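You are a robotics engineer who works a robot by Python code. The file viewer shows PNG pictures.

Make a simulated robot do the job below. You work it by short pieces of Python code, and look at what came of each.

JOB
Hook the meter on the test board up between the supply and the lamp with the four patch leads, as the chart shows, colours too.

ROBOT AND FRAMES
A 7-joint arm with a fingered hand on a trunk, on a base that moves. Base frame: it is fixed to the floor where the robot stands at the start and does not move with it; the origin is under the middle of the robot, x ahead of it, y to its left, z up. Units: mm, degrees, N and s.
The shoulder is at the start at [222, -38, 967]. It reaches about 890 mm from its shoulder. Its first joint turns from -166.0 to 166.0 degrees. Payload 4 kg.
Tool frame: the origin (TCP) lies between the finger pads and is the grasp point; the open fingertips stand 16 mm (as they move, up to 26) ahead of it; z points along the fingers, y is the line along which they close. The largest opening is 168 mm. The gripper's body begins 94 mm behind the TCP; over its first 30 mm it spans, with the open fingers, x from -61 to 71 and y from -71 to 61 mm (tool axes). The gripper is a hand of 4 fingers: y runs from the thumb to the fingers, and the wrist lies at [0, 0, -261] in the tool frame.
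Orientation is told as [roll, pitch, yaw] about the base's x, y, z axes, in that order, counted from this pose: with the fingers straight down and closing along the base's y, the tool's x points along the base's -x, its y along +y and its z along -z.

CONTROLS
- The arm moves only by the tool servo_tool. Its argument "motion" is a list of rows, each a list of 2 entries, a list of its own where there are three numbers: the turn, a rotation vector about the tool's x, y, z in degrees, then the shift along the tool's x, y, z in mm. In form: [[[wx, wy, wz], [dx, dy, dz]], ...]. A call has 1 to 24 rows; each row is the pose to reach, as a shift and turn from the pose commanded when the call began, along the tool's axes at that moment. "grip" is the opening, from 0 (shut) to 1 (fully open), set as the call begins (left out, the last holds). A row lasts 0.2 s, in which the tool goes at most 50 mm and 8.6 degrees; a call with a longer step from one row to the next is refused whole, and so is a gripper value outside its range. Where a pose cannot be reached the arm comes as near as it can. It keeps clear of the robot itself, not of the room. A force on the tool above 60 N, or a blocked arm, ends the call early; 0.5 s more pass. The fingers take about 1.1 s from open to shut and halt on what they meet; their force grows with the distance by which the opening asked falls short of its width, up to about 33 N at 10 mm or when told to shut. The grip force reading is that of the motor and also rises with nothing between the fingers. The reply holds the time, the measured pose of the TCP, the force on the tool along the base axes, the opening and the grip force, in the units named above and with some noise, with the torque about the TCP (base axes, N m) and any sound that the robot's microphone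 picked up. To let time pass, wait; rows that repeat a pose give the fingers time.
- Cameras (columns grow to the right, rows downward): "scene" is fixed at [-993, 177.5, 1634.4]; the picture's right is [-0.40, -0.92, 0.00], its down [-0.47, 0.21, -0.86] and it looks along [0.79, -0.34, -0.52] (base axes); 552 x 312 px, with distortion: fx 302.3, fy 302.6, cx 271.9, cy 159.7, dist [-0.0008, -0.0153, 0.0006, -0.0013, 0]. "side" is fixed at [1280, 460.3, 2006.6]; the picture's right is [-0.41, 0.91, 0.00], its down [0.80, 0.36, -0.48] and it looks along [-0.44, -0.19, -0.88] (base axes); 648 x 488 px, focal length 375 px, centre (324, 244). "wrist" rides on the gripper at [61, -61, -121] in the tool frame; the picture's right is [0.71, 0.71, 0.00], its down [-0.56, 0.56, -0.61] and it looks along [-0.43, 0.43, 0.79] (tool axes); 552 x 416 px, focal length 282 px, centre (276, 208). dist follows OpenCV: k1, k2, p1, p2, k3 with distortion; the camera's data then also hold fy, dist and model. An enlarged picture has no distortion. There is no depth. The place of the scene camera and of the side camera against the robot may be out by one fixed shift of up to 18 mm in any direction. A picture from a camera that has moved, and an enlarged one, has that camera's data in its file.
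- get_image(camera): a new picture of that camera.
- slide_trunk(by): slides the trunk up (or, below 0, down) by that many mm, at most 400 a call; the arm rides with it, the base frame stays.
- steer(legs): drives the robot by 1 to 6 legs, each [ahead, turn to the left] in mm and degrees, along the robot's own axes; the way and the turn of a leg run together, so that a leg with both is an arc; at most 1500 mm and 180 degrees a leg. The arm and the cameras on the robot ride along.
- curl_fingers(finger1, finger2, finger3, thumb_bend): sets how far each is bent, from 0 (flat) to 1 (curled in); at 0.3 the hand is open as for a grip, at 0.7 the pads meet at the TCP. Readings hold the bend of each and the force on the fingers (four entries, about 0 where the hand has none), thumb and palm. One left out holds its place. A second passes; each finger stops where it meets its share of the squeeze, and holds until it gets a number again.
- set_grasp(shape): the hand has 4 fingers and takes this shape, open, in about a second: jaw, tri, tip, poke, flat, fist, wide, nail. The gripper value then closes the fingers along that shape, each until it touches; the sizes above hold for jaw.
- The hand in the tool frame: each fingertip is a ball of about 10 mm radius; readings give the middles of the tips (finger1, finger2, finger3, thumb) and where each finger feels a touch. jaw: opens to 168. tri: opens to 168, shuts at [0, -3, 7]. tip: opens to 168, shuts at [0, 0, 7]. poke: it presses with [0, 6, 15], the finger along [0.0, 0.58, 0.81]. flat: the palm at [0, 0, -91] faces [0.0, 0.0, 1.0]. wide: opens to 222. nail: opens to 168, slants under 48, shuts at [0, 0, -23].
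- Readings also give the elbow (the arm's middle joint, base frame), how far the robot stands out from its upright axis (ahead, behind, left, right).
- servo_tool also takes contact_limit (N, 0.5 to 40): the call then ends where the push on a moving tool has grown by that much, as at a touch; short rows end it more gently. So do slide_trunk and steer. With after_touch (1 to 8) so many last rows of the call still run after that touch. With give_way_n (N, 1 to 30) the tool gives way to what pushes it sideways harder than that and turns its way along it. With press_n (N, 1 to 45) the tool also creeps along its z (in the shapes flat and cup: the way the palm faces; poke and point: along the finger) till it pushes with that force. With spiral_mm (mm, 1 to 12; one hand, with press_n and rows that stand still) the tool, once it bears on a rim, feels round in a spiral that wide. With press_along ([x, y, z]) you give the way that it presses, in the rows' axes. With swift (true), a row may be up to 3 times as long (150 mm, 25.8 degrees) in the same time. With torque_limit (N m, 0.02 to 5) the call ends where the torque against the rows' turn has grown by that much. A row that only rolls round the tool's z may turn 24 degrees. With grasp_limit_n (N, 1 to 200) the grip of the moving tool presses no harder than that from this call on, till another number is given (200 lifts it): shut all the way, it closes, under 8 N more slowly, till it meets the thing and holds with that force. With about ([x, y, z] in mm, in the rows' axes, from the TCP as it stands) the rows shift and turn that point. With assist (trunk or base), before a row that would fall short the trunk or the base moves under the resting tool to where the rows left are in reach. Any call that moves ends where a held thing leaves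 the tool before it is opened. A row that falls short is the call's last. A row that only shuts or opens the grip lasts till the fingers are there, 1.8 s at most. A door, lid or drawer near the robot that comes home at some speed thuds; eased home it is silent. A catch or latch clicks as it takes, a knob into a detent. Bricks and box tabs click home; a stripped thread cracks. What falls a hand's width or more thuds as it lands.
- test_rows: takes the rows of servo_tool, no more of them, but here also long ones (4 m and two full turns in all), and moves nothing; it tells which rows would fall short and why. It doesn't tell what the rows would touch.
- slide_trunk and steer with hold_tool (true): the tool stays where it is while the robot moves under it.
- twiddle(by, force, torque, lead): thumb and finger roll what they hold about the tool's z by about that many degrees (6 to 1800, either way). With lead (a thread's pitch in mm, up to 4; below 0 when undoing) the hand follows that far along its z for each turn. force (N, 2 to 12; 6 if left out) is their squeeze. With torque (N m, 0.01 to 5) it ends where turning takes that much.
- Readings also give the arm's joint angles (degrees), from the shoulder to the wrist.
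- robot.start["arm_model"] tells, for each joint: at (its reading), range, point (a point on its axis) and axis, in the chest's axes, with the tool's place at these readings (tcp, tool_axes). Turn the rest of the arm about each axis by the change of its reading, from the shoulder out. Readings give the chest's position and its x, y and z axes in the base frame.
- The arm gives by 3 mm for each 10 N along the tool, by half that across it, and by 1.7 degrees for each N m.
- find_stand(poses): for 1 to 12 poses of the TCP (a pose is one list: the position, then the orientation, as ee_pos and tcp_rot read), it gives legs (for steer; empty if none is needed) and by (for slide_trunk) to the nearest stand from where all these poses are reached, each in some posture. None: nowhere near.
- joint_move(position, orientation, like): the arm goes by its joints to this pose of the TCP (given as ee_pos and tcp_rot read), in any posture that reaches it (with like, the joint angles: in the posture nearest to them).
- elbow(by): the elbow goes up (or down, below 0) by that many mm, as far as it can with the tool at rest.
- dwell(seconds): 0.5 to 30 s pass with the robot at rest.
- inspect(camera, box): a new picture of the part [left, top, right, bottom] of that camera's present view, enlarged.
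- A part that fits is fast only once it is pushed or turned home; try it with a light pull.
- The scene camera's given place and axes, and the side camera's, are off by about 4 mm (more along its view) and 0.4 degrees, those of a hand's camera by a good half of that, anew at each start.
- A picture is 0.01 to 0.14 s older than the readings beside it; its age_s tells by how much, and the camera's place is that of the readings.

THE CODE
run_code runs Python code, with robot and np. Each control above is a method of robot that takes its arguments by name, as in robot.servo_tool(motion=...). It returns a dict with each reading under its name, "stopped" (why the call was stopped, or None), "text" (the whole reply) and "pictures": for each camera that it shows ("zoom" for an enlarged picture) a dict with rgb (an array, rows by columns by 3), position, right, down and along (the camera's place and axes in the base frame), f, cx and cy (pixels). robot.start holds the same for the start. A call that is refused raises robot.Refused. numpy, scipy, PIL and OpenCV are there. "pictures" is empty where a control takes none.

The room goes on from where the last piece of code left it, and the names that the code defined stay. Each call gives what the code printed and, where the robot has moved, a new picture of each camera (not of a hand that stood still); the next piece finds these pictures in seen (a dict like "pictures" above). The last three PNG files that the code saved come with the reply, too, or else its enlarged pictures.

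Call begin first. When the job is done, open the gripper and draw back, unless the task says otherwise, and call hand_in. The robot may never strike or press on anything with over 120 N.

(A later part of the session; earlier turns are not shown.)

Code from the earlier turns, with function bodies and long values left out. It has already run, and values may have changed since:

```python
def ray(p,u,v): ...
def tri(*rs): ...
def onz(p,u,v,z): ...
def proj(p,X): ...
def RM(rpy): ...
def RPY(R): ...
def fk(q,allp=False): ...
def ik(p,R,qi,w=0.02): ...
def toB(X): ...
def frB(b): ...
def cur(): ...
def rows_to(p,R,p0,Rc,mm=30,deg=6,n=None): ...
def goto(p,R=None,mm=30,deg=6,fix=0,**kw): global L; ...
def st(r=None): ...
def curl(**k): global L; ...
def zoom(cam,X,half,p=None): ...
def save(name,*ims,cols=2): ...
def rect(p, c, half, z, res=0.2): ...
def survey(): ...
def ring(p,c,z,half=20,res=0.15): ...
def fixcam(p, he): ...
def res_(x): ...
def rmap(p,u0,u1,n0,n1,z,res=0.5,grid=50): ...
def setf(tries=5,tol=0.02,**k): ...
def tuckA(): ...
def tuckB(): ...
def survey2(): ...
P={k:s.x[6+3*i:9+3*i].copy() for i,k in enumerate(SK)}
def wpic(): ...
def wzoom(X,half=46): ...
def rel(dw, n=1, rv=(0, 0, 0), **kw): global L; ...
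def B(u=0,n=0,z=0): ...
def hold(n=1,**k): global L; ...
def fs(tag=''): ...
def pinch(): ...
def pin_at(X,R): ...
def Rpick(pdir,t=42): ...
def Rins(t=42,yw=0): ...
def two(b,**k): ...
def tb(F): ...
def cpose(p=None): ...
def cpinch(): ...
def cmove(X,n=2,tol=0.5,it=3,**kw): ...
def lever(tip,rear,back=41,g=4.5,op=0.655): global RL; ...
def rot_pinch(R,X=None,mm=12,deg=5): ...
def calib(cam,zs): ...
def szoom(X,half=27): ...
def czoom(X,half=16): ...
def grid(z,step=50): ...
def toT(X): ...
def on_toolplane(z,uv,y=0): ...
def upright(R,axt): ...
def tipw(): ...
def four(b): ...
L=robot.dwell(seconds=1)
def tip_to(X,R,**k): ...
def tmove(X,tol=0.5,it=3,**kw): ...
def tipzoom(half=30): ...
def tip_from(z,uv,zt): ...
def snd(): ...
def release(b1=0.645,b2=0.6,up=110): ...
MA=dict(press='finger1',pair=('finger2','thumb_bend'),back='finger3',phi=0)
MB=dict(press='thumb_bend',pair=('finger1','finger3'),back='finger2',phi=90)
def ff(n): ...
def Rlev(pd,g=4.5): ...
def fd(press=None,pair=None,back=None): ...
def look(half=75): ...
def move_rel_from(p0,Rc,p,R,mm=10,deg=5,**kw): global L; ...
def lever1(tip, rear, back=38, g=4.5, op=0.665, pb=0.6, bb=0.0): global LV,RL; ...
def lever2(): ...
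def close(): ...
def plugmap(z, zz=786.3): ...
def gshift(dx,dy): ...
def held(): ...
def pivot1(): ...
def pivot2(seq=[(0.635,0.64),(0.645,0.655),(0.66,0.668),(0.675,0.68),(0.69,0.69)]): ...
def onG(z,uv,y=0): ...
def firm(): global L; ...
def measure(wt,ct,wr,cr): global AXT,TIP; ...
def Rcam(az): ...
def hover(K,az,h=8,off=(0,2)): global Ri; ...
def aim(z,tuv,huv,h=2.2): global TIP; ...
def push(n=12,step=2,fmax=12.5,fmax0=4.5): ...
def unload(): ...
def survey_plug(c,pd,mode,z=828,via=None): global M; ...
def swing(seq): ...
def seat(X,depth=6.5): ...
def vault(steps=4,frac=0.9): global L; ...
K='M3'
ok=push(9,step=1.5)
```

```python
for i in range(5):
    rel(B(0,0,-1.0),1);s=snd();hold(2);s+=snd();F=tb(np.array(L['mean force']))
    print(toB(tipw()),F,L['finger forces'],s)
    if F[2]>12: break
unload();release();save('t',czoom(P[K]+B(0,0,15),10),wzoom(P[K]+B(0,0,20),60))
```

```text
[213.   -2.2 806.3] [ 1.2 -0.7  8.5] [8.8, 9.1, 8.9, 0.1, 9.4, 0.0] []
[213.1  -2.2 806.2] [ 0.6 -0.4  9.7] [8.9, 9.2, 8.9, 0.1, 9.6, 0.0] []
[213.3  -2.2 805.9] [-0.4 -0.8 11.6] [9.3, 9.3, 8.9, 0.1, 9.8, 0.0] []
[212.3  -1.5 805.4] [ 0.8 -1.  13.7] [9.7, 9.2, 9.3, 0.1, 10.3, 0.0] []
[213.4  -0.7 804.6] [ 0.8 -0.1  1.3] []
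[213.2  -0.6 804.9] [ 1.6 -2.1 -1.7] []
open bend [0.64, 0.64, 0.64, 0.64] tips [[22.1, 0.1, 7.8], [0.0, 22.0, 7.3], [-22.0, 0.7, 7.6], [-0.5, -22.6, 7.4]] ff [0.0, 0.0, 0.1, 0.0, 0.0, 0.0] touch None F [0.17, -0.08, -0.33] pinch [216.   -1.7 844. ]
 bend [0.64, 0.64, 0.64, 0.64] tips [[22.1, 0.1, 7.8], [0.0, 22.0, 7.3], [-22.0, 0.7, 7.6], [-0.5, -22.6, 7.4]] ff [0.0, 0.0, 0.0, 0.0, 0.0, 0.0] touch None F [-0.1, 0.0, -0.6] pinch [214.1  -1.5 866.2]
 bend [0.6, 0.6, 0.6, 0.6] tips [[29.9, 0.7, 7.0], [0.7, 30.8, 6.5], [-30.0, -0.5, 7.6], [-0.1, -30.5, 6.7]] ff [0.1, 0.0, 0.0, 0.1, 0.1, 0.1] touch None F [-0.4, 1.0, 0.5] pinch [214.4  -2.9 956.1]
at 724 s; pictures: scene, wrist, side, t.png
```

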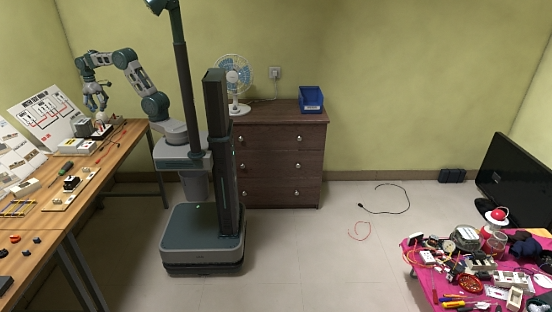

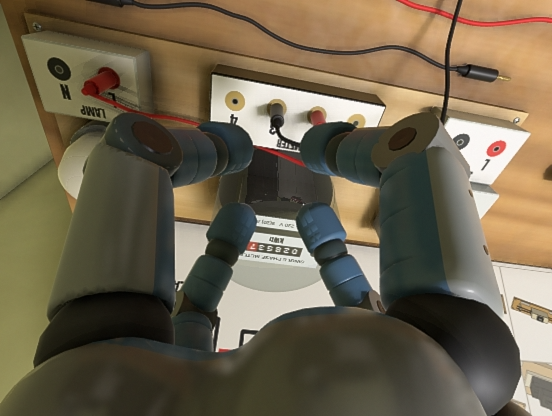

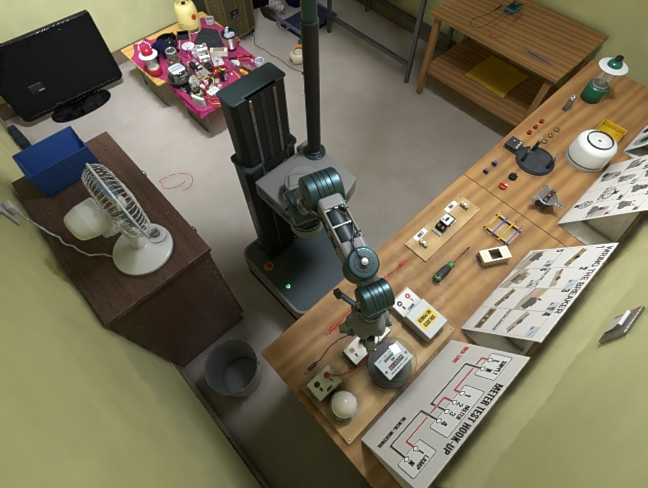

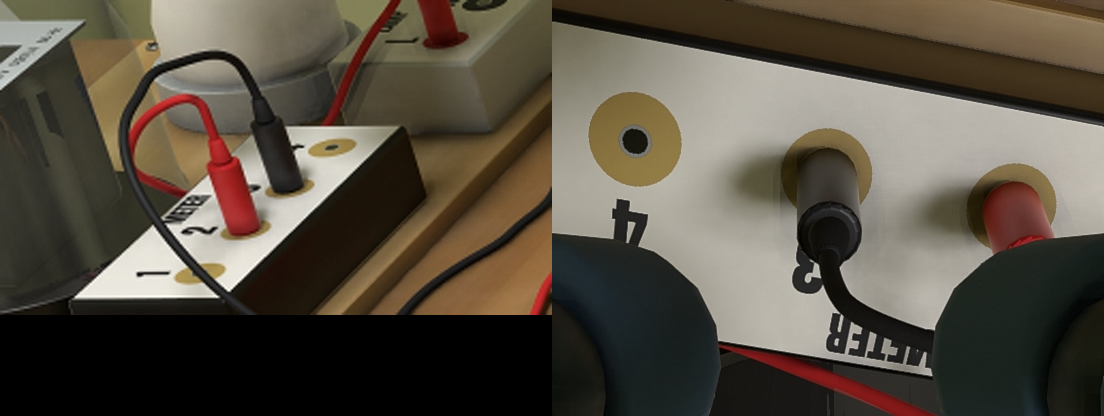

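```python
M=MA
R=Rlev(180,0)
goto(pin_at(frB([60,-120,1000]),R),R,deg=8)
setf(**fd(0.2,0.2,0.0),tol=0.08)
r=robot.get_image(camera='wrist');zz=r['pictures']['wrist'];st()
import inspect as _i
print(MA,MB)
save('t',rmap(zz,-200,280,-220,60,786.3,0.5,20),czoom(frB([40,-90,790]),30),cols=1)
```

```text
short by 3.4 0.4 clock: 726.2
ee_pos: [771.6, 402.5, 1004.7]
tcp_rot: [0.0, -0.1, -23.4]
wrist_force: [-0.9, -0.3, 0.5]
ft_torque: [-0.01, -0.01, 0.0]
finger_gap: 27.9
gripper_force: 0.0
shape: fingers
bend: [0.6, 0.6, 0.6, 0.6]
finger forces: [0.0, 0.1, 0.1, 0.1, 0.1, 0.0]
fingertips: [[29.9, 0.7, 7.0], [0.7, 30.8,
B [  58.5 -118.  1004.7] rot [0.0, 0.0, -23.4] F [-0.06, 0.09, 0.02] q [22.2, -17.7, -14.3, 117.6, 0.1, 76.7, -3.8]
{'press': 'finger1', 'pair': ('finger2', 'thumb_bend'), 'back': 'finger3', 'phi': 0} {'press': 'thumb_bend', 'pair': ('finger1', 'finger3'), 'back': 'finger2', 'phi': 90}
at 729 s; pictures: scene, wrist, side, t.png
```

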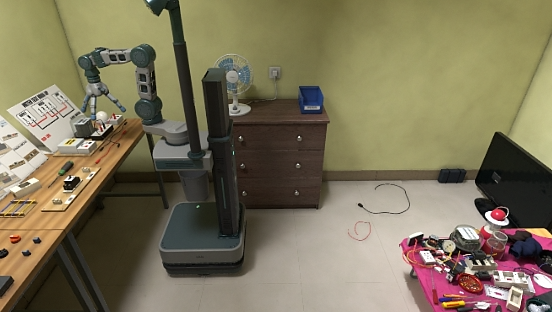

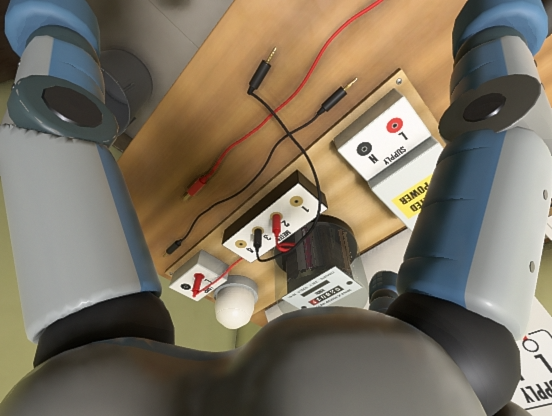

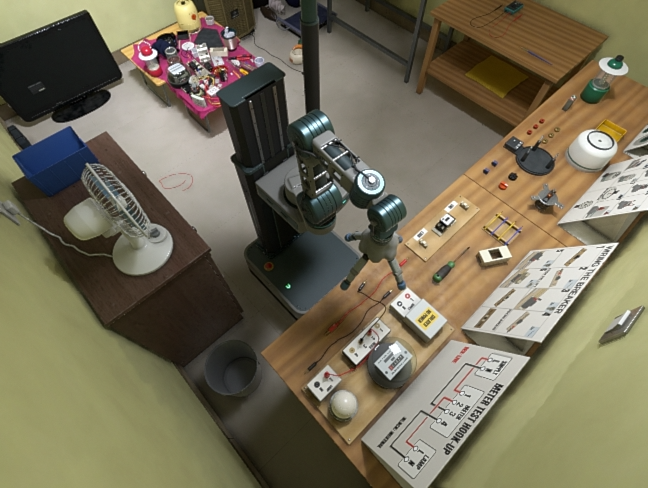

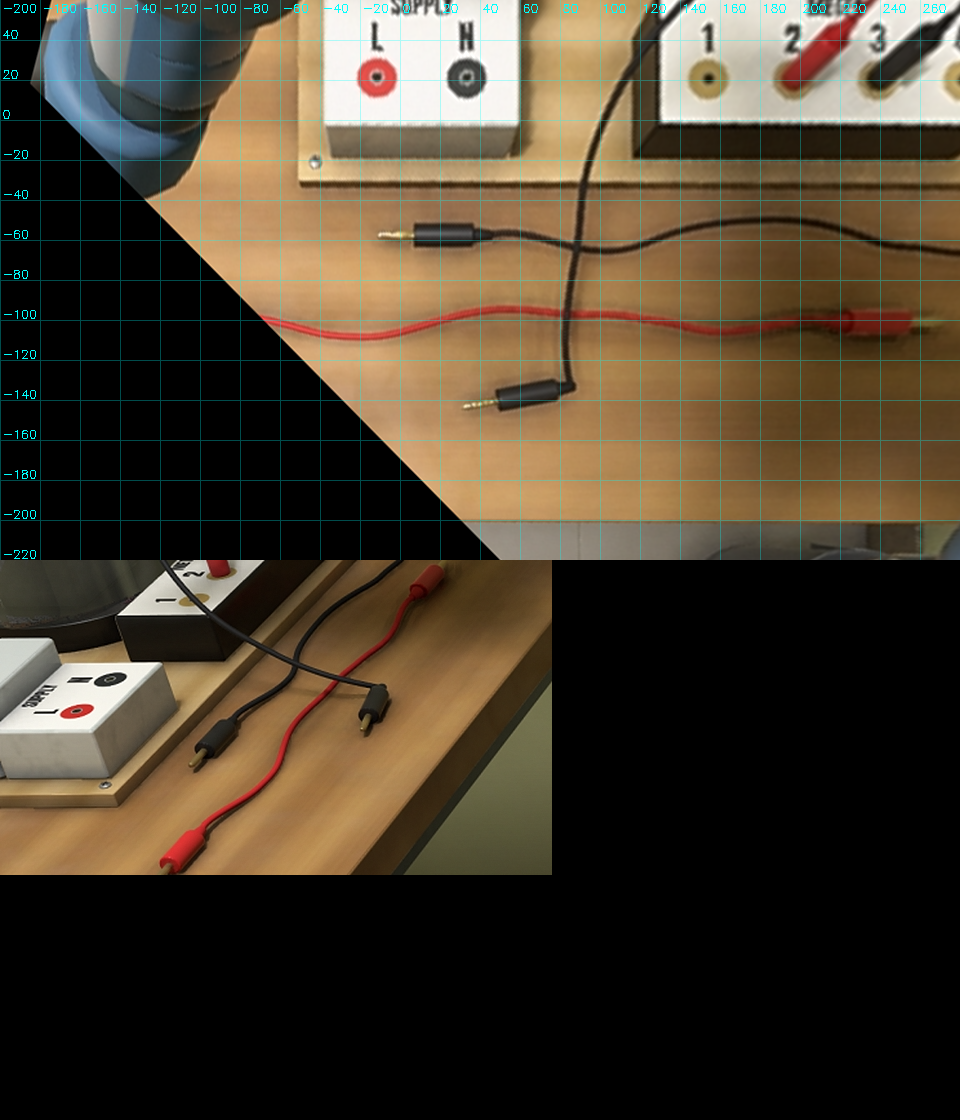

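```python
z1=survey_plug((70,-136),191,MA)
```

```text
B [  70.5 -136.6  834.5] rot [-0.3, 4.7, -12.2] F [0.8, 0.3, 0.1] q [29.4, -19.7, 2.5, 138.7, -5.7, 40.6, -16.4]
at 740 s; pictures: scene, wrist, side, t.png
```

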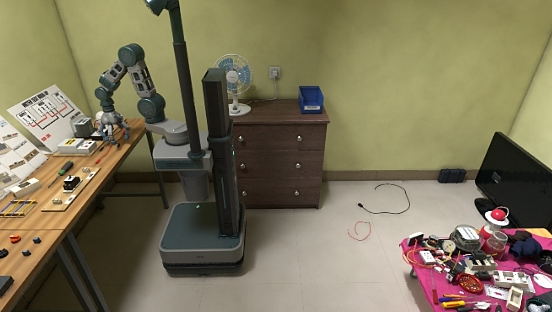

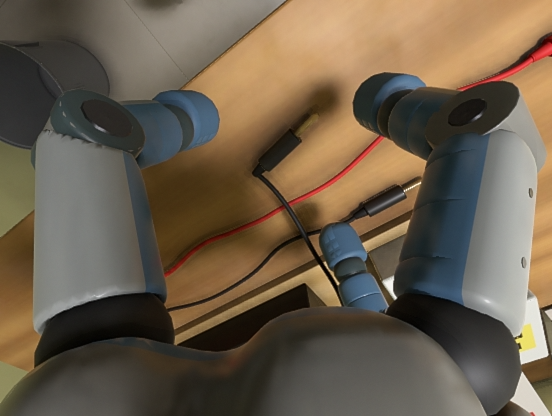

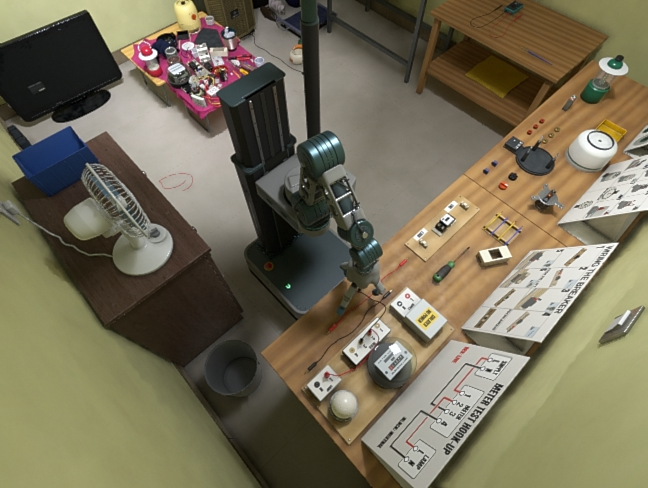

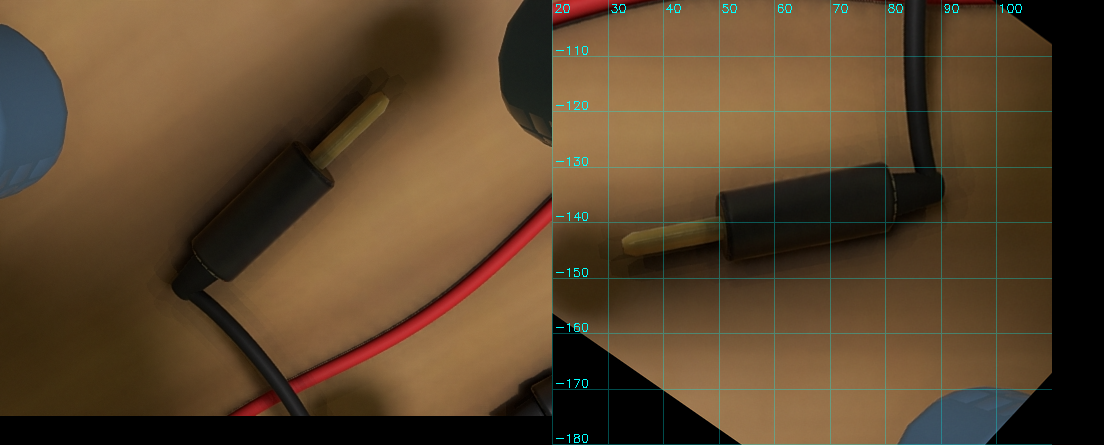

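```python
z0=lever1((32.6,-143.9),(81,-135.5),back=39,g=5.5,pb=0.603); save('t',z0,plugmap(z0))
```

```text
hover bend [0.6, 0.66, 0.0, 0.66] tips [[29.7, 0.1, 6.8], [-0.3, 18.2, 6.6], [-126.4, -0.5, -15.6], [0.4, -17.5, 7.2]] ff [0.0, 0.0, 0.0, 0.0, 0.0, 0.1] touch None F [-0.6, -0.2, -0.3] pinch [  68.6 -137.5  804. ]
[  69.8 -137.3  802. ] [  71.  -137.2]
at 743 s; pictures: scene, wrist, side, t.png
```

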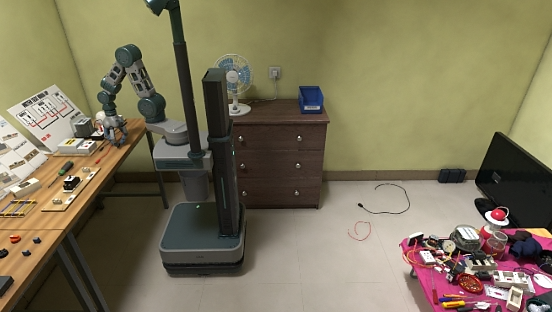

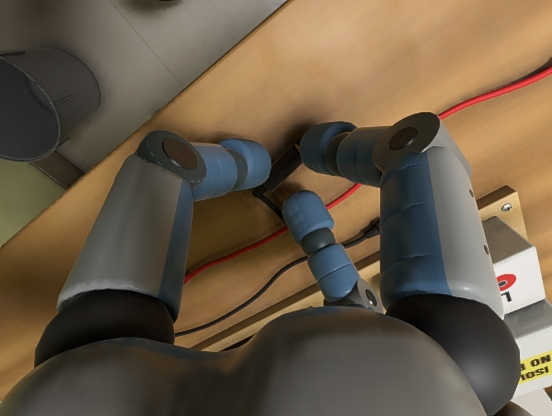

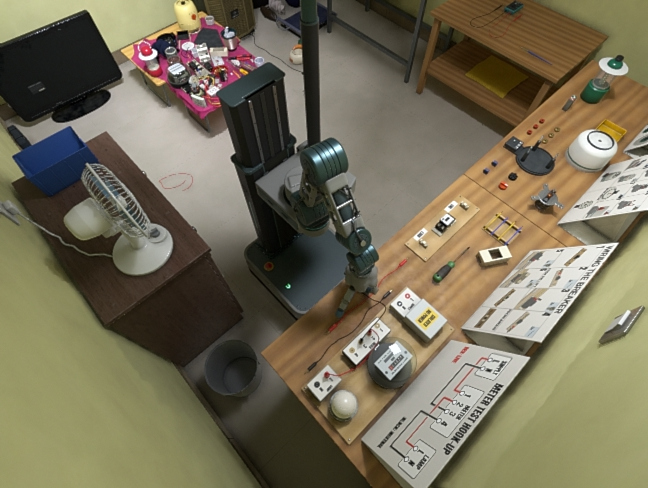

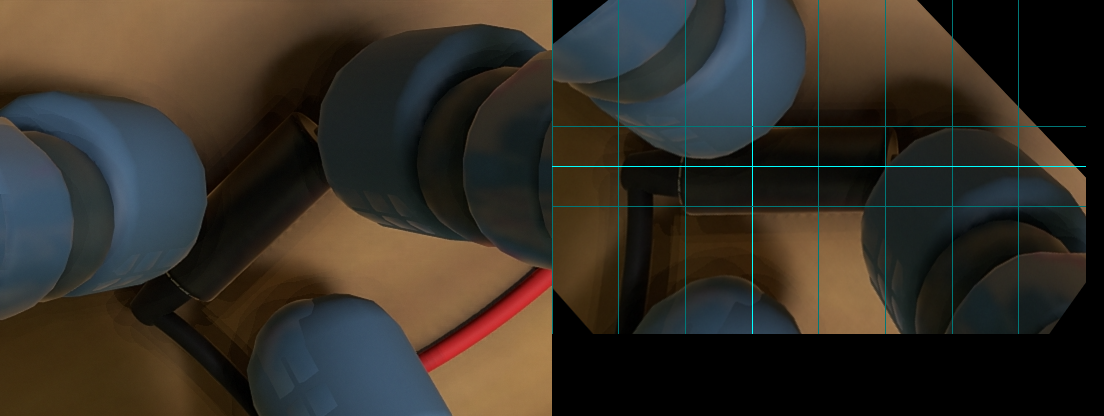

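```python
gshift(0,-0.5);za=lever2();zb=close();rel(B(0,0,14),4);fs('lift');save('t',za,zb,look(70),czoom(pinch(),12),cols=2)
```

```text
low bend [0.6, 0.66, 0.0, 0.66] tips [[29.7, 0.1, 6.8], [-0.3, 18.2, 6.6], [-126.4, -0.5, -15.6], [0.4, -17.5, 7.2]] ff [0.4, 0.1, 0.0, 0.0, 0.0, 0.0] touch [[29.2, -0.6, 16.1], None, None, None] F [0.1, 0.2, -0.1] pinch [  69.7 -135.4  793.2]
down bend [0.6, 0.66, 0.0, 0.66] tips [[29.9, -0.6, 7.7], [-0.3, 18.2, 6.6], [-126.4, -0.5, -15.6], [0.0, -18.5, 6.0]] ff [4.5, 0.1, 0.0, 0.0, 0.0, 0.0] touch [[32.0, -1.6, 18.1], None, None, None] F [-1.3, 0.4, 5.4] pinch [  70.7 -135.6  791.8]
[  71.3 -137.5  791. ]
0.678 bend [0.6, 0.67, 0.0, 0.67] tips [[29.9, -0.6, 7.7], [0.0, 16.3, 6.6], [-126.4, -0.5, -15.6], [-0.2, -16.2, 7.1]] ff [5.1, 0.0, 0.0, 0.0, 0.2, 0.1] touch [[30.5, -1.3, 18.2], None, None, None] F [-0.74, 0.25, 5.06] pinch [  70.2 -135.7  792. ]
0.695 bend [0.6, 0.67, 0.0, 0.69] tips [[29.9, -0.6, 7.7], [0.1, 14.3, 8.1], [-126.4, -0.5, -15.6], [-0.5, -13.3, 7.4]] ff [1.3, 8.1, 0.1, 0.0, 3.7, 0.0] touch [[31.0, 1.0, 18.7], [-2.4, 12.0, 14.0], None, [-0.2, -5.0, 7.9]] F [-0.99, -0.63, 6.67] pinch [  70.5 -136.3  792.9]
up3 bend [0.61, 0.66, 0.0, 0.71] tips [[29.2, -1.0, 7.6], [-0.6, 16.0, 8.7], [-126.4, -0.5, -15.6], [0.2, -11.2, 7.3]] ff [0.0, 6.0, 0.1, 0.0, 4.2, 0.0] touch [None, [-2.2, 11.4, 12.2], None, [-0.7, -3.0, 7.7]] F [0.2, -0.1, 2.6] pinch [  71.1 -135.2  793.6]
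lift bend [0.61, 0.66, 0.0, 0.69] tips [[29.2, -1.0, 7.6], [0.3, 15.8, 10.7], [-126.4, -0.5, -15.6], [0.2, -11.2, 7.3]] ff [0.1, 1.9, 0.1, 0.0, 2.0, 0.1] touch [None, [-0.3, 7.9, 9.2], None, [-0.6, -3.2, 8.0]] F [0.7, -0.1, -0.1] pinch [  70.4 -136.   806.8]
at 754 s; pictures: scene, wrist, side, t.png
```

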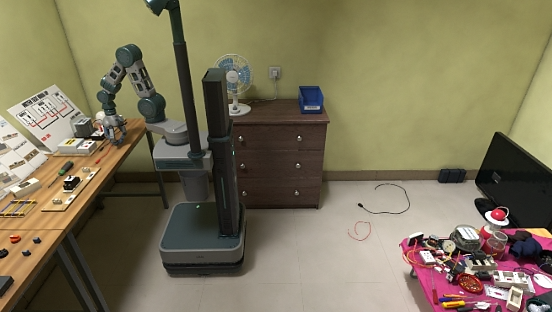

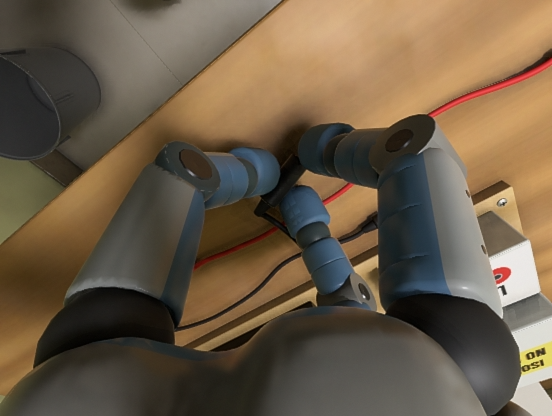

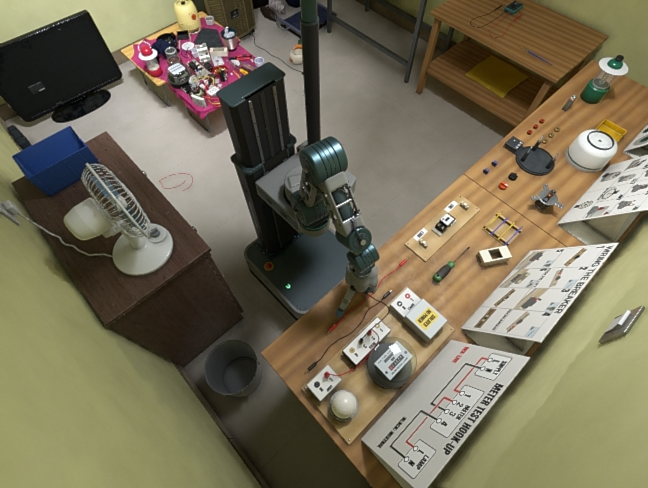

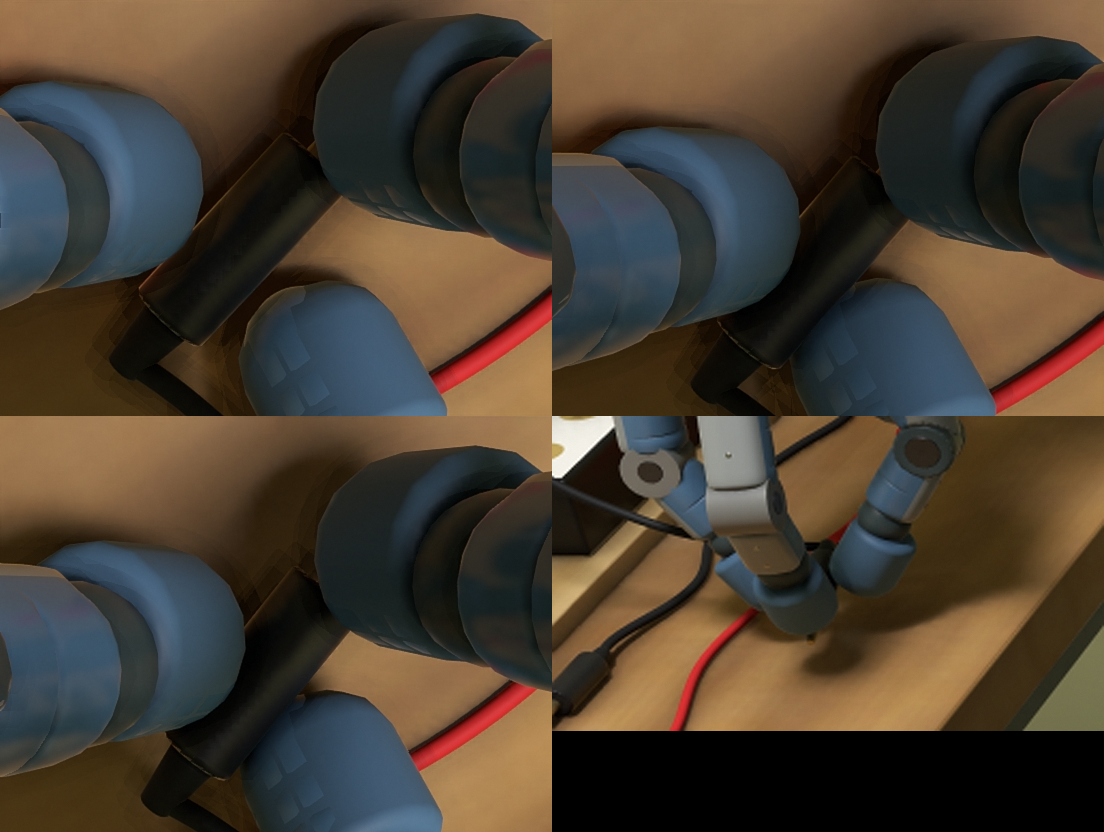

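```python
rel(B(0,0,5),2)
curl(**fd(pair=0.70));fs('pair')
ims=swing([('press',0.613),('press',0.626)])
curl(**fd(back=0.4));curl(**fd(back=0.4));fs()
rot_pinch(Rlev(220,3),frB([70,-130,814]));fs()
ims+=swing([('back',0.53),('back',0.60)])
save('t',*ims,cols=2)
```

```text
pair bend [0.61, 0.65, 0.0, 0.7] tips [[29.2, -1.0, 7.6], [-0.2, 17.4, 8.9], [-126.4, -0.5, -15.6], [0.6, -9.1, 6.7]] ff [0.0, 5.3, 0.0, 0.0, 5.3, 0.0] touch [None, [0.0, 10.1, 9.2], None, [0.3, -1.9, 9.3]] F [0.02, 0.12, -0.09] pinch [  70.8 -135.8  811.6]
('press', 0.613) bend [0.61, 0.66, 0.0, 0.7] tips [[27.5, -0.3, 7.1], [-0.3, 16.4, 9.2], [-126.4, -0.5, -15.6], [-0.5, -11.6, 7.4]] ff [0.0, 4.2, 0.0, 0.1, 4.2, 0.1] touch [None, [0.7, 7.9, 8.9], None, [0.1, -2.8, 8.9]] F [-0.09, -0.14, -0.07] pinch [  70.8 -135.8  811.6]
('press', 0.626) bend [0.62, 0.65, 0.0, 0.69] tips [[27.2, -0.5, 7.1], [-0.2, 17.7, 9.7], [-126.4, -0.5, -15.6], [-0.4, -10.4, 6.9]] ff [1.5, 3.8, 0.0, 0.1, 3.4, 0.1] touch [[20.2, 1.3, 12.8], [0.3, 9.3, 9.7], None, [0.3, -2.1, 7.4]] F [-0.09, -0.05, -0.23] pinch [  70.8 -135.8  811.6]
 bend [0.62, 0.66, 0.29, 0.69] tips [[26.6, -0.2, 6.6], [-0.2, 16.7, 10.1], [-94.4, -0.3, 4.3], [0.6, -9.6, 5.7]] ff [0.2, 4.4, 0.1, 0.0, 4.3, 0.1] touch [[20.5, -0.2, 12.8], [0.2, 8.4, 8.6], None, [0.1, -2.1, 8.0]] F [0.02, 0.07, -0.28] pinch [  70.8 -135.8  811.6]
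 bend [0.62, 0.66, 0.3, 0.69] tips [[27.9, 0.1, 6.6], [-0.2, 16.7, 10.1], [-94.2, 0.1, 5.0], [0.6, -9.6, 5.7]] ff [0.3, 4.3, 0.0, 0.2, 4.3, 0.0] touch [None, [-0.3, 9.1, 9.0], None, [-0.3, -1.9, 8.2]] F [-0.6, 0.4, 0.2] pinch [  69.9 -129.5  813.5]
('back', 0.53) bend [0.62, 0.65, 0.37, 0.7] tips [[27.9, 0.1, 6.6], [-0.2, 16.7, 10.1], [-79.7, 0.1, 8.8], [-0.6, -9.0, 5.4]] ff [0.2, 5.1, 0.0, 0.1, 5.0, 0.1] touch [None, [-0.1, 9.9, 9.4], None, [0.8, -2.4, 7.7]] F [0.12, -0.03, 0.07] pinch [  69.9 -129.4  813.5]
('back', 0.6) bend [0.62, 0.66, 0.45, 0.71] tips [[27.9, 0.1, 6.6], [-0.2, 16.7, 10.1], [-61.9, -0.4, 11.3], [-0.6, -9.0, 5.4]] ff [0.2, 5.3, 0.1, 0.1, 5.3, 0.0] touch [None, [-0.2, 9.0, 9.5], None, [0.5, -2.3, 8.7]] F [-0.16, 0.09, -0.12] pinch [  69.9 -129.4  813.5]
at 764 s; pictures: scene, wrist, side, t.png
```

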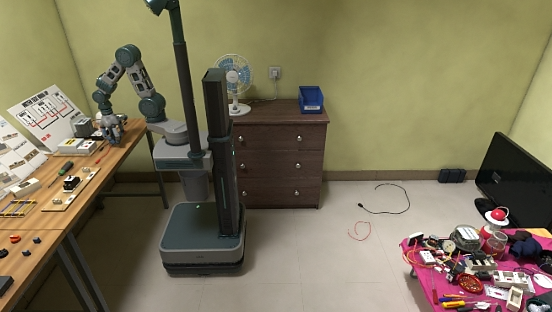

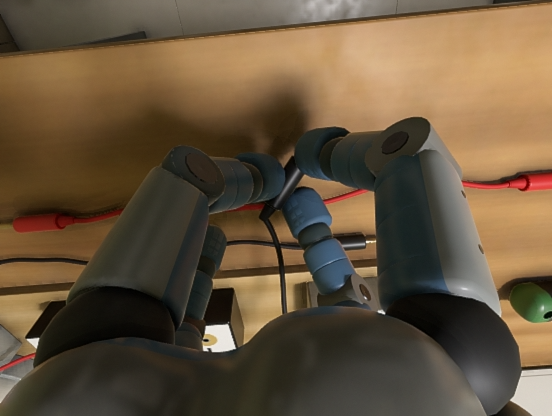

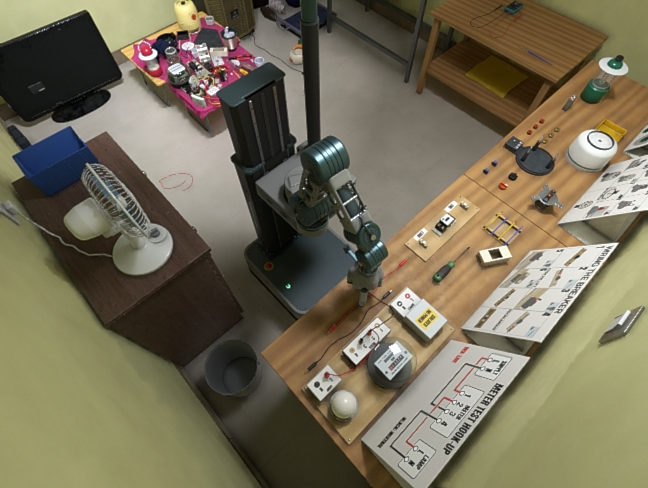

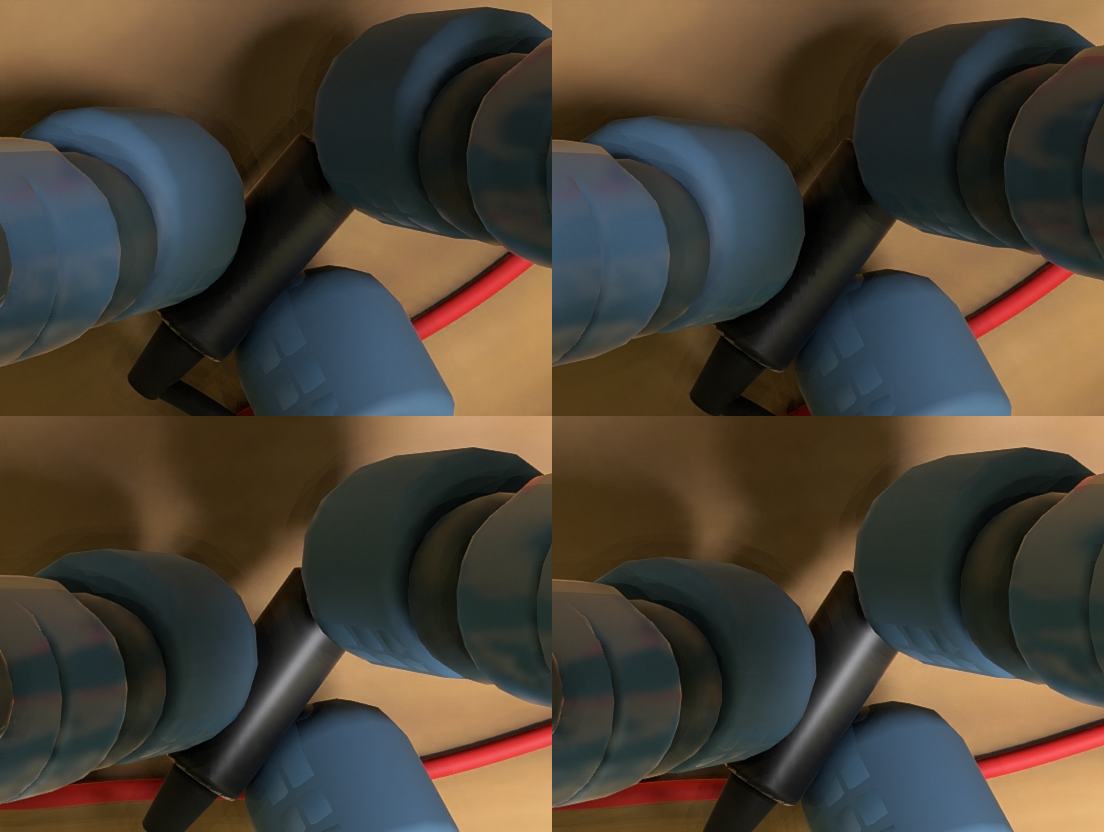

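```python
rel(B(0,0,7),3)
for i in range(4):
    curl(**fd(back=0.60))
    if L['bend'][2]>0.585: break
fs()
ims=swing([('back',0.62),('press',0.63),('back',0.638),('back',0.655),('press',0.642)])
save('t',*ims,czoom(pinch(),12),cols=2)
```

```text
bend [0.62, 0.66, 0.6, 0.7] tips [[27.9, 0.1, 6.6], [0.0, 16.2, 9.3], [-30.6, 0.1, 6.7], [-0.2, -9.9, 8.0]] ff [0.0, 4.4, 0.0, 0.0, 4.5, 0.0] touch [None, [-0.2, 9.1, 10.3], None, [-0.6, -3.0, 8.9]] F [-0.39, -0.08, -0.3] pinch [  71.  -129.5  820.8]
('back', 0.62) bend [0.62, 0.66, 0.61, 0.7] tips [[27.9, 0.1, 6.6], [-0.4, 14.8, 9.2], [-27.8, 0.3, 6.1], [0.4, -9.8, 8.4]] ff [0.0, 4.6, 0.4, 0.0, 4.7, 0.1] touch [None, [-0.1, 8.5, 10.0], [-18.3, 0.7, 2.9], [-0.9, -4.4, 9.1]] F [0.02, -0.3, -0.1] pinch [  70.9 -129.4  820.8]
('press', 0.63) bend [0.63, 0.67, 0.61, 0.7] tips [[25.3, 0.1, 6.6], [-0.4, 13.6, 8.6], [-28.0, -0.3, 7.7], [-0.2, -12.7, 9.0]] ff [0.0, 3.8, 0.2, 0.0, 3.9, 0.0] touch [None, [0.7, 7.1, 10.8], None, [-1.1, -5.1, 10.1]] F [0.06, 0.21, 0.18] pinch [  71.  -129.5  820.8]
('back', 0.638) bend [0.63, 0.66, 0.63, 0.69] tips [[25.3, 0.1, 6.6], [-0.3, 15.6, 10.5], [-23.9, -0.6, 6.2], [0.3, -10.3, 5.8]] ff [0.0, 3.9, 0.6, 0.0, 3.8, 0.0] touch [None, [0.3, 8.7, 8.2], [-19.2, 3.8, 0.8], [-0.3, -3.3, 8.2]] F [0.15, 0.19, -0.11] pinch [  71.  -129.5  820.8]
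('back', 0.655) bend [0.63, 0.65, 0.65, 0.7] tips [[25.3, 0.1, 6.6], [0.4, 16.7, 9.9], [-20.4, -0.3, 6.5], [0.1, -9.2, 7.2]] ff [0.1, 5.5, 1.7, 0.0, 5.4, 0.0] touch [None, [-0.3, 9.2, 9.4], [-14.8, 2.9, 2.7], [0.1, -2.0, 7.9]] F [-0.01, 0.0, -0.14] pinch [  70.9 -129.4  820.8]
('press', 0.642) bend [0.64, 0.66, 0.64, 0.69] tips [[21.3, 0.0, 7.8], [0.1, 15.0, 8.9], [-21.8, -0.4, 6.9], [0.4, -12.5, 6.9]] ff [0.1, 2.8, 0.6, 0.0, 2.3, 0.0] touch [None, [-1.7, 7.1, 9.2], [-15.5, 2.3, -0.6], [-0.3, -4.2, 8.6]] F [-0.2, 0.02, -0.01] pinch [  71.  -129.5  820.8]
at 773 s; pictures: scene, wrist, side, t.png
```

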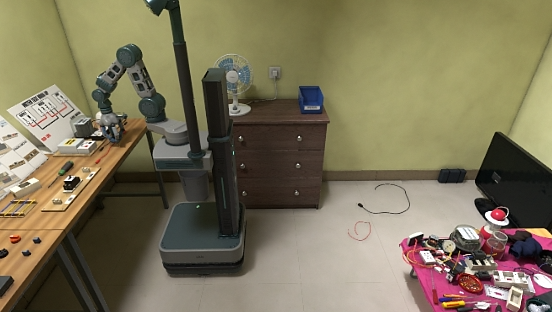

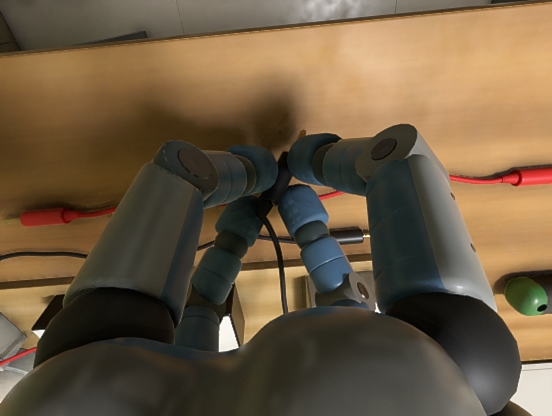

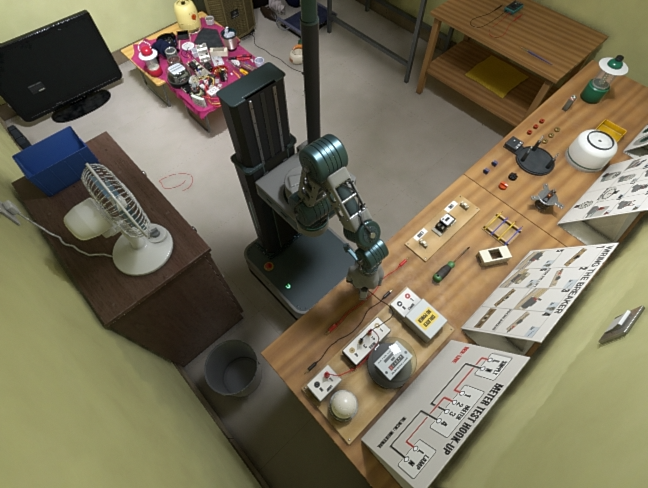

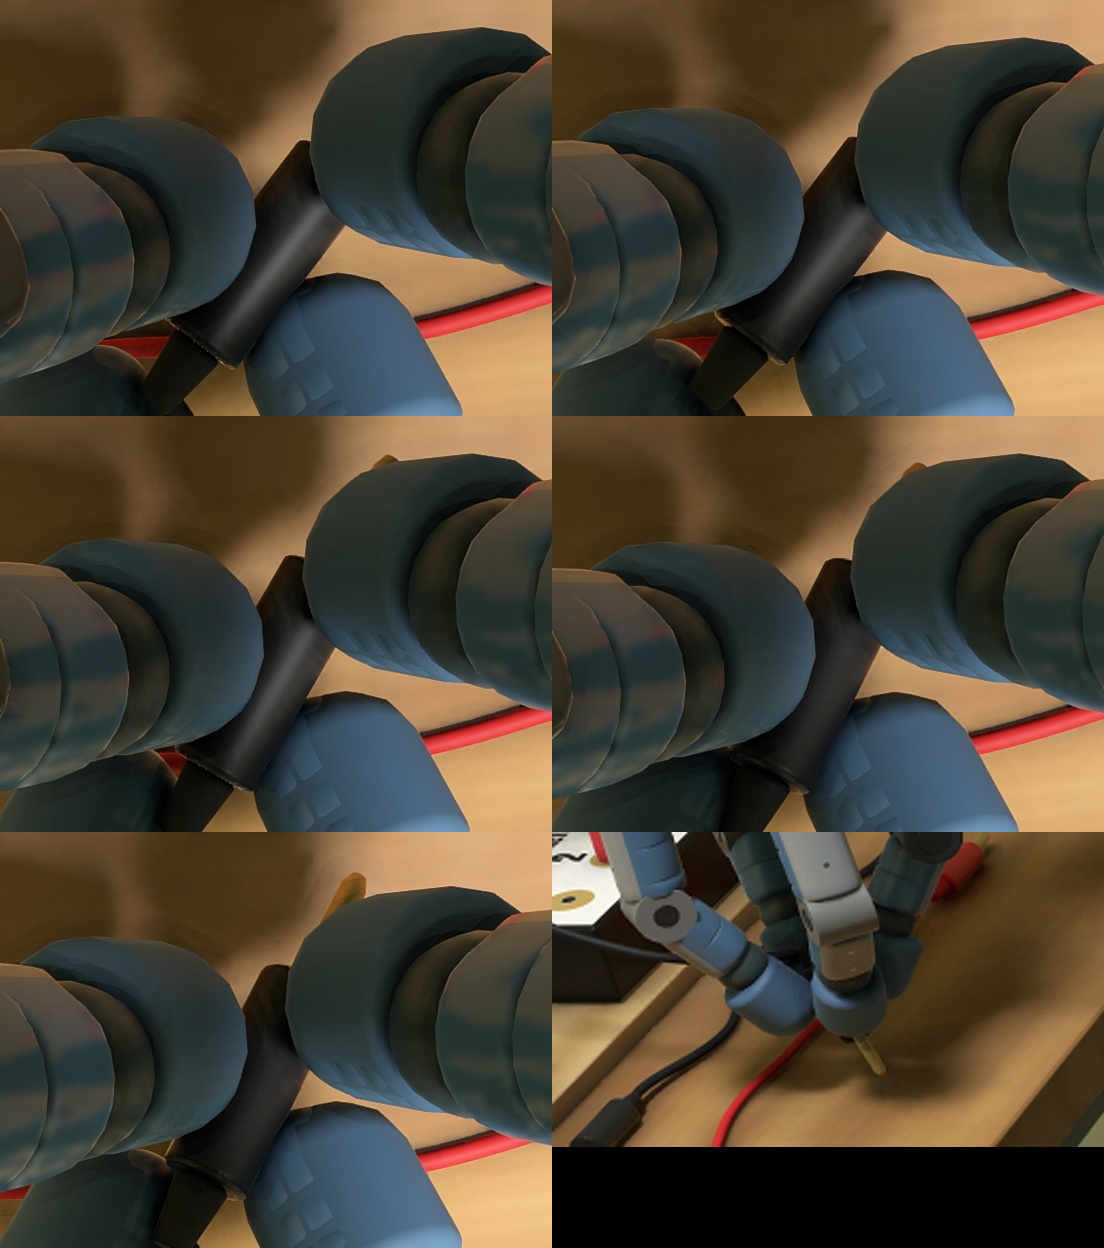

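```python
rel(B(0,0,3),1)
ims=swing([('both',(0.655,0.662)),('both',(0.667,0.67)),('both',(0.678,0.679)),('both',(0.688,0.688)),('both',(0.695,0.695))])
save('t',*ims,czoom(pinch(),12),cols=2)
```

```text
('both', (0.655, 0.662)) bend [0.65, 0.65, 0.65, 0.69] tips [[19.1, -0.4, 7.0], [0.4, 18.3, 10.2], [-20.2, 0.5, 8.1], [0.0, -10.0, 6.2]] ff [0.0, 4.1, 1.8, 0.0, 3.6, 0.0] touch [None, [-0.9, 10.1, 8.2], [-11.6, 2.5, 7.5], [-0.1, -1.0, 8.9]] F [-0.09, -0.11, -0.22] pinch [  71.  -129.7  824.9]
('both', (0.667, 0.67)) bend [0.66, 0.68, 0.66, 0.7] tips [[18.0, -0.1, 5.5], [0.2, 12.4, 8.8], [-18.6, 0.6, 7.1], [0.6, -10.9, 7.2]] ff [0.0, 1.9, 0.1, 0.0, 1.9, 0.1] touch [None, [0.1, 5.3, 8.1], None, [-0.5, -4.9, 7.1]] F [-0.22, -0.2, -0.2] pinch [  71.  -129.7  824.9]
('both', (0.678, 0.679)) bend [0.67, 0.68, 0.67, 0.69] tips [[16.0, 0.3, 5.9], [0.2, 12.4, 8.8], [-15.9, 0.3, 7.2], [-0.5, -9.4, 5.6]] ff [0.0, 5.0, 0.1, 0.1, 5.2, 0.0] touch [None, [-0.2, 7.2, 6.7], None, [-0.5, -4.8, 7.2]] F [0.21, 0.19, 0.07] pinch [  71.  -129.7  824.9]
('both', (0.688, 0.688)) bend [0.67, 0.68, 0.68, 0.7] tips [[14.8, 0.5, 7.9], [0.2, 12.4, 8.8], [-13.6, -0.5, 6.8], [0.1, -10.4, 7.6]] ff [1.9, 5.1, 1.2, 0.1, 6.3, 0.0] touch [[6.8, -1.2, 9.4], [0.1, 7.1, 8.1], [-6.8, -0.9, 5.8], [0.1, -4.5, 7.8]] F [-0.01, 0.15, -0.1] pinch [  71.  -129.7  824.9]
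('both', (0.695, 0.695)) bend [0.67, 0.69, 0.68, 0.7] tips [[14.3, 0.3, 8.0], [0.3, 11.2, 7.7], [-14.3, -0.1, 8.3], [-0.6, -11.6, 8.8]] ff [3.3, 4.6, 2.0, 0.0, 4.6, 0.1] touch [[5.6, -0.6, 8.8], [-0.3, 6.0, 7.6], [-5.8, -0.1, 6.9], [-0.1, -6.6, 6.8]] F [-0.19, -0.23, -0.14] pinch [  71.  -129.7  824.9]
at 780 s; pictures: scene, wrist, side, t.png
```

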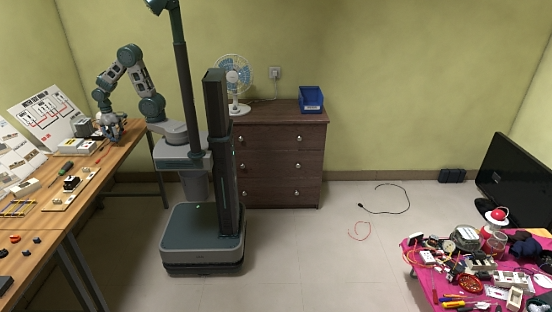

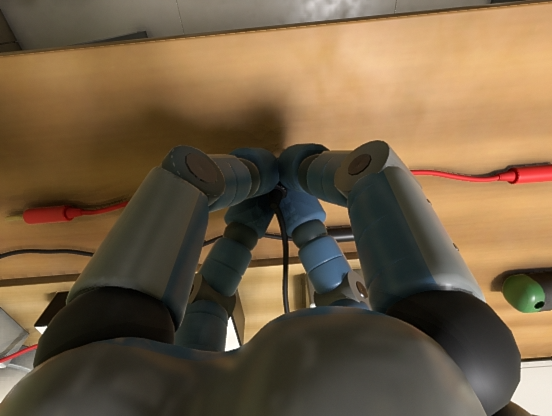

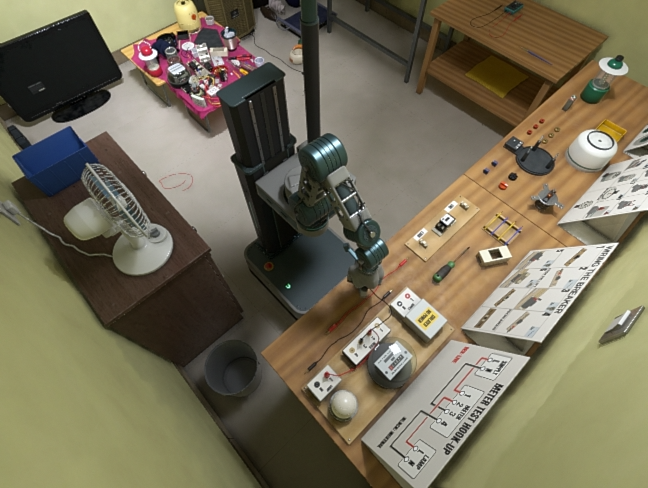

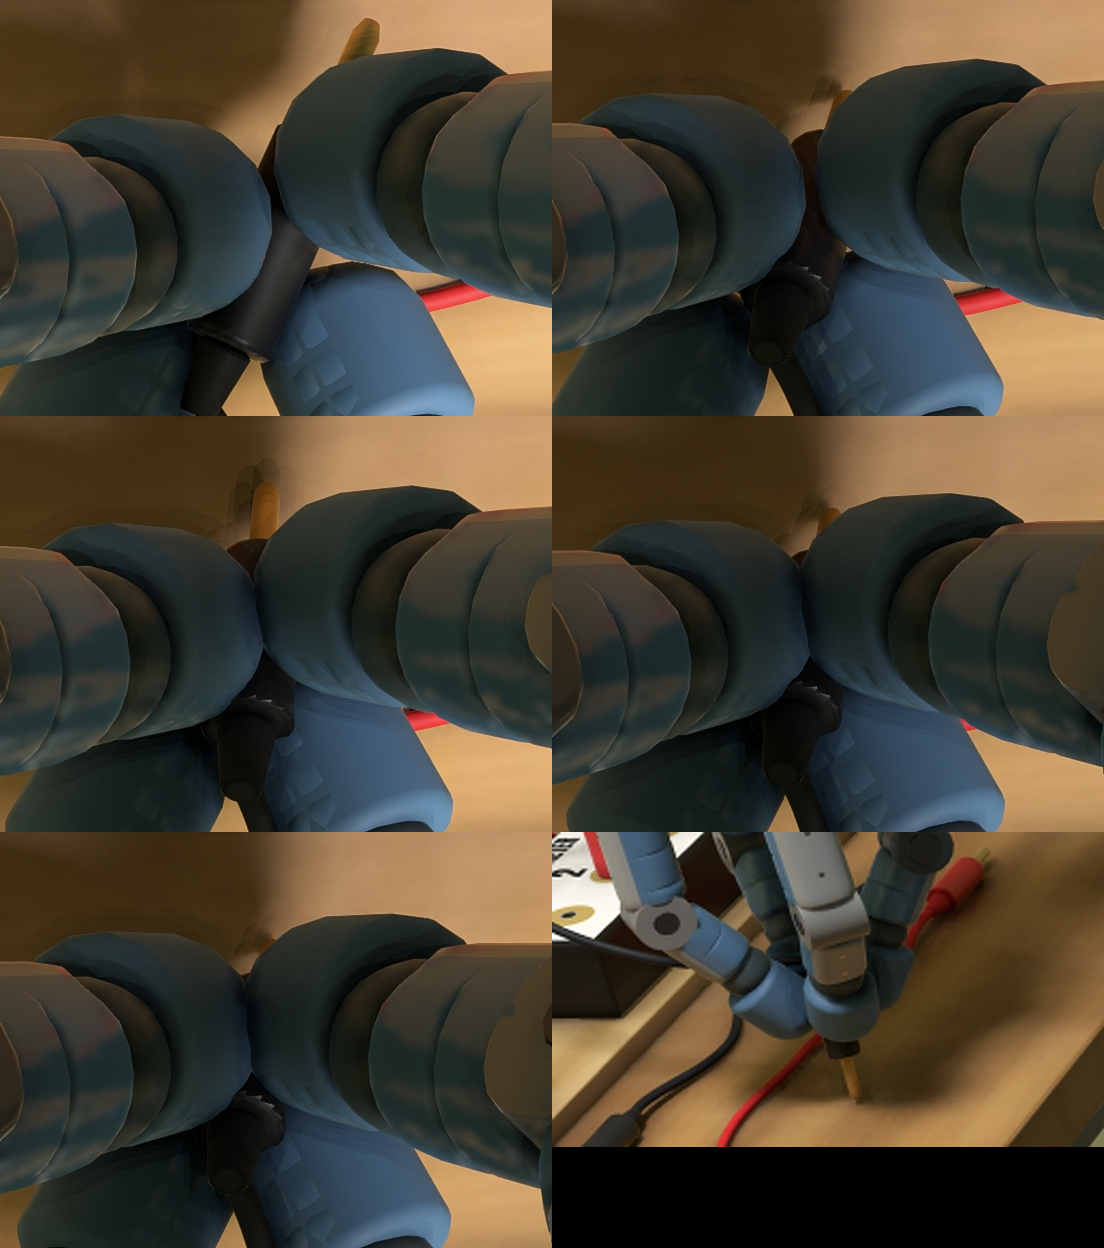

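```python
rel(B(0,0,8),3);firm()
rot_pinch(Rcam(268),frB([60,-100,860]));rot_pinch(Rcam(268),frB([35,-45,880]));fs();st()
zw=wzoom(pinch()+B(0,0,-5),60); zc=czoom(pinch()+B(0,0,-5),9);save('t',zw,zc,czoom(frB([90,0,850]),30),cols=2)
```

```text
bend [0.67, 0.69, 0.68, 0.69] tips [[15.0, -0.7, 9.5], [0.7, 12.0, 8.0], [-11.6, -0.4, 8.6], [-0.5, -10.9, 5.8]] ff [8.4, 6.2, 8.5, 0.0, 5.9, 0.0] touch [[7.2, -0.3, 9.1], [0.3, 5.8, 7.5], [-5.1, 0.8, 7.8], [0.0, -4.8, 5.6]] F [-0.12, 0.01, -0.05] pinch [  69.6 -129.5  833.5]
 bend [0.67, 0.69, 0.68, 0.69] tips [[15.0, -0.7, 9.5], [0.7, 12.0, 8.0], [-11.6, -0.4, 8.6], [-0.5, -10.9, 5.8]] ff [8.4, 6.3, 8.5, 0.1, 5.9, 0.1] touch [[6.7, -0.2, 8.5], [0.6, 6.1, 7.9], [-5.0, 0.1, 7.9], [-0.1, -4.6, 5.9]] F [-0.26, 0.21, -0.17] pinch [  69.6 -129.5  833.5]
 bend [0.67, 0.69, 0.68, 0.69] tips [[15.0, -0.7, 9.5], [0.7, 12.0, 8.0], [-11.6, -0.4, 8.6], [-0.5, -10.9, 5.8]] ff [8.1, 6.3, 8.3, 0.1, 5.8, 0.1] touch [[6.1, -0.3, 8.5], [-0.1, 6.3, 7.3], [-4.9, -0.9, 8.4], [0.3, -5.5, 5.5]] F [0.0, 0.0, -0.4] pinch [ 34.5 -45.5 880.1]
B [ 34.5 -45.5 887.1] rot [0.1, -0.2, 20.0] F [0.0, 0.0, -0.4] q [24.2, -25.5, 9.0, 117.1, 0.2, 53.7, -41.3]
at 786 s; pictures: scene, wrist, side, t.png
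```

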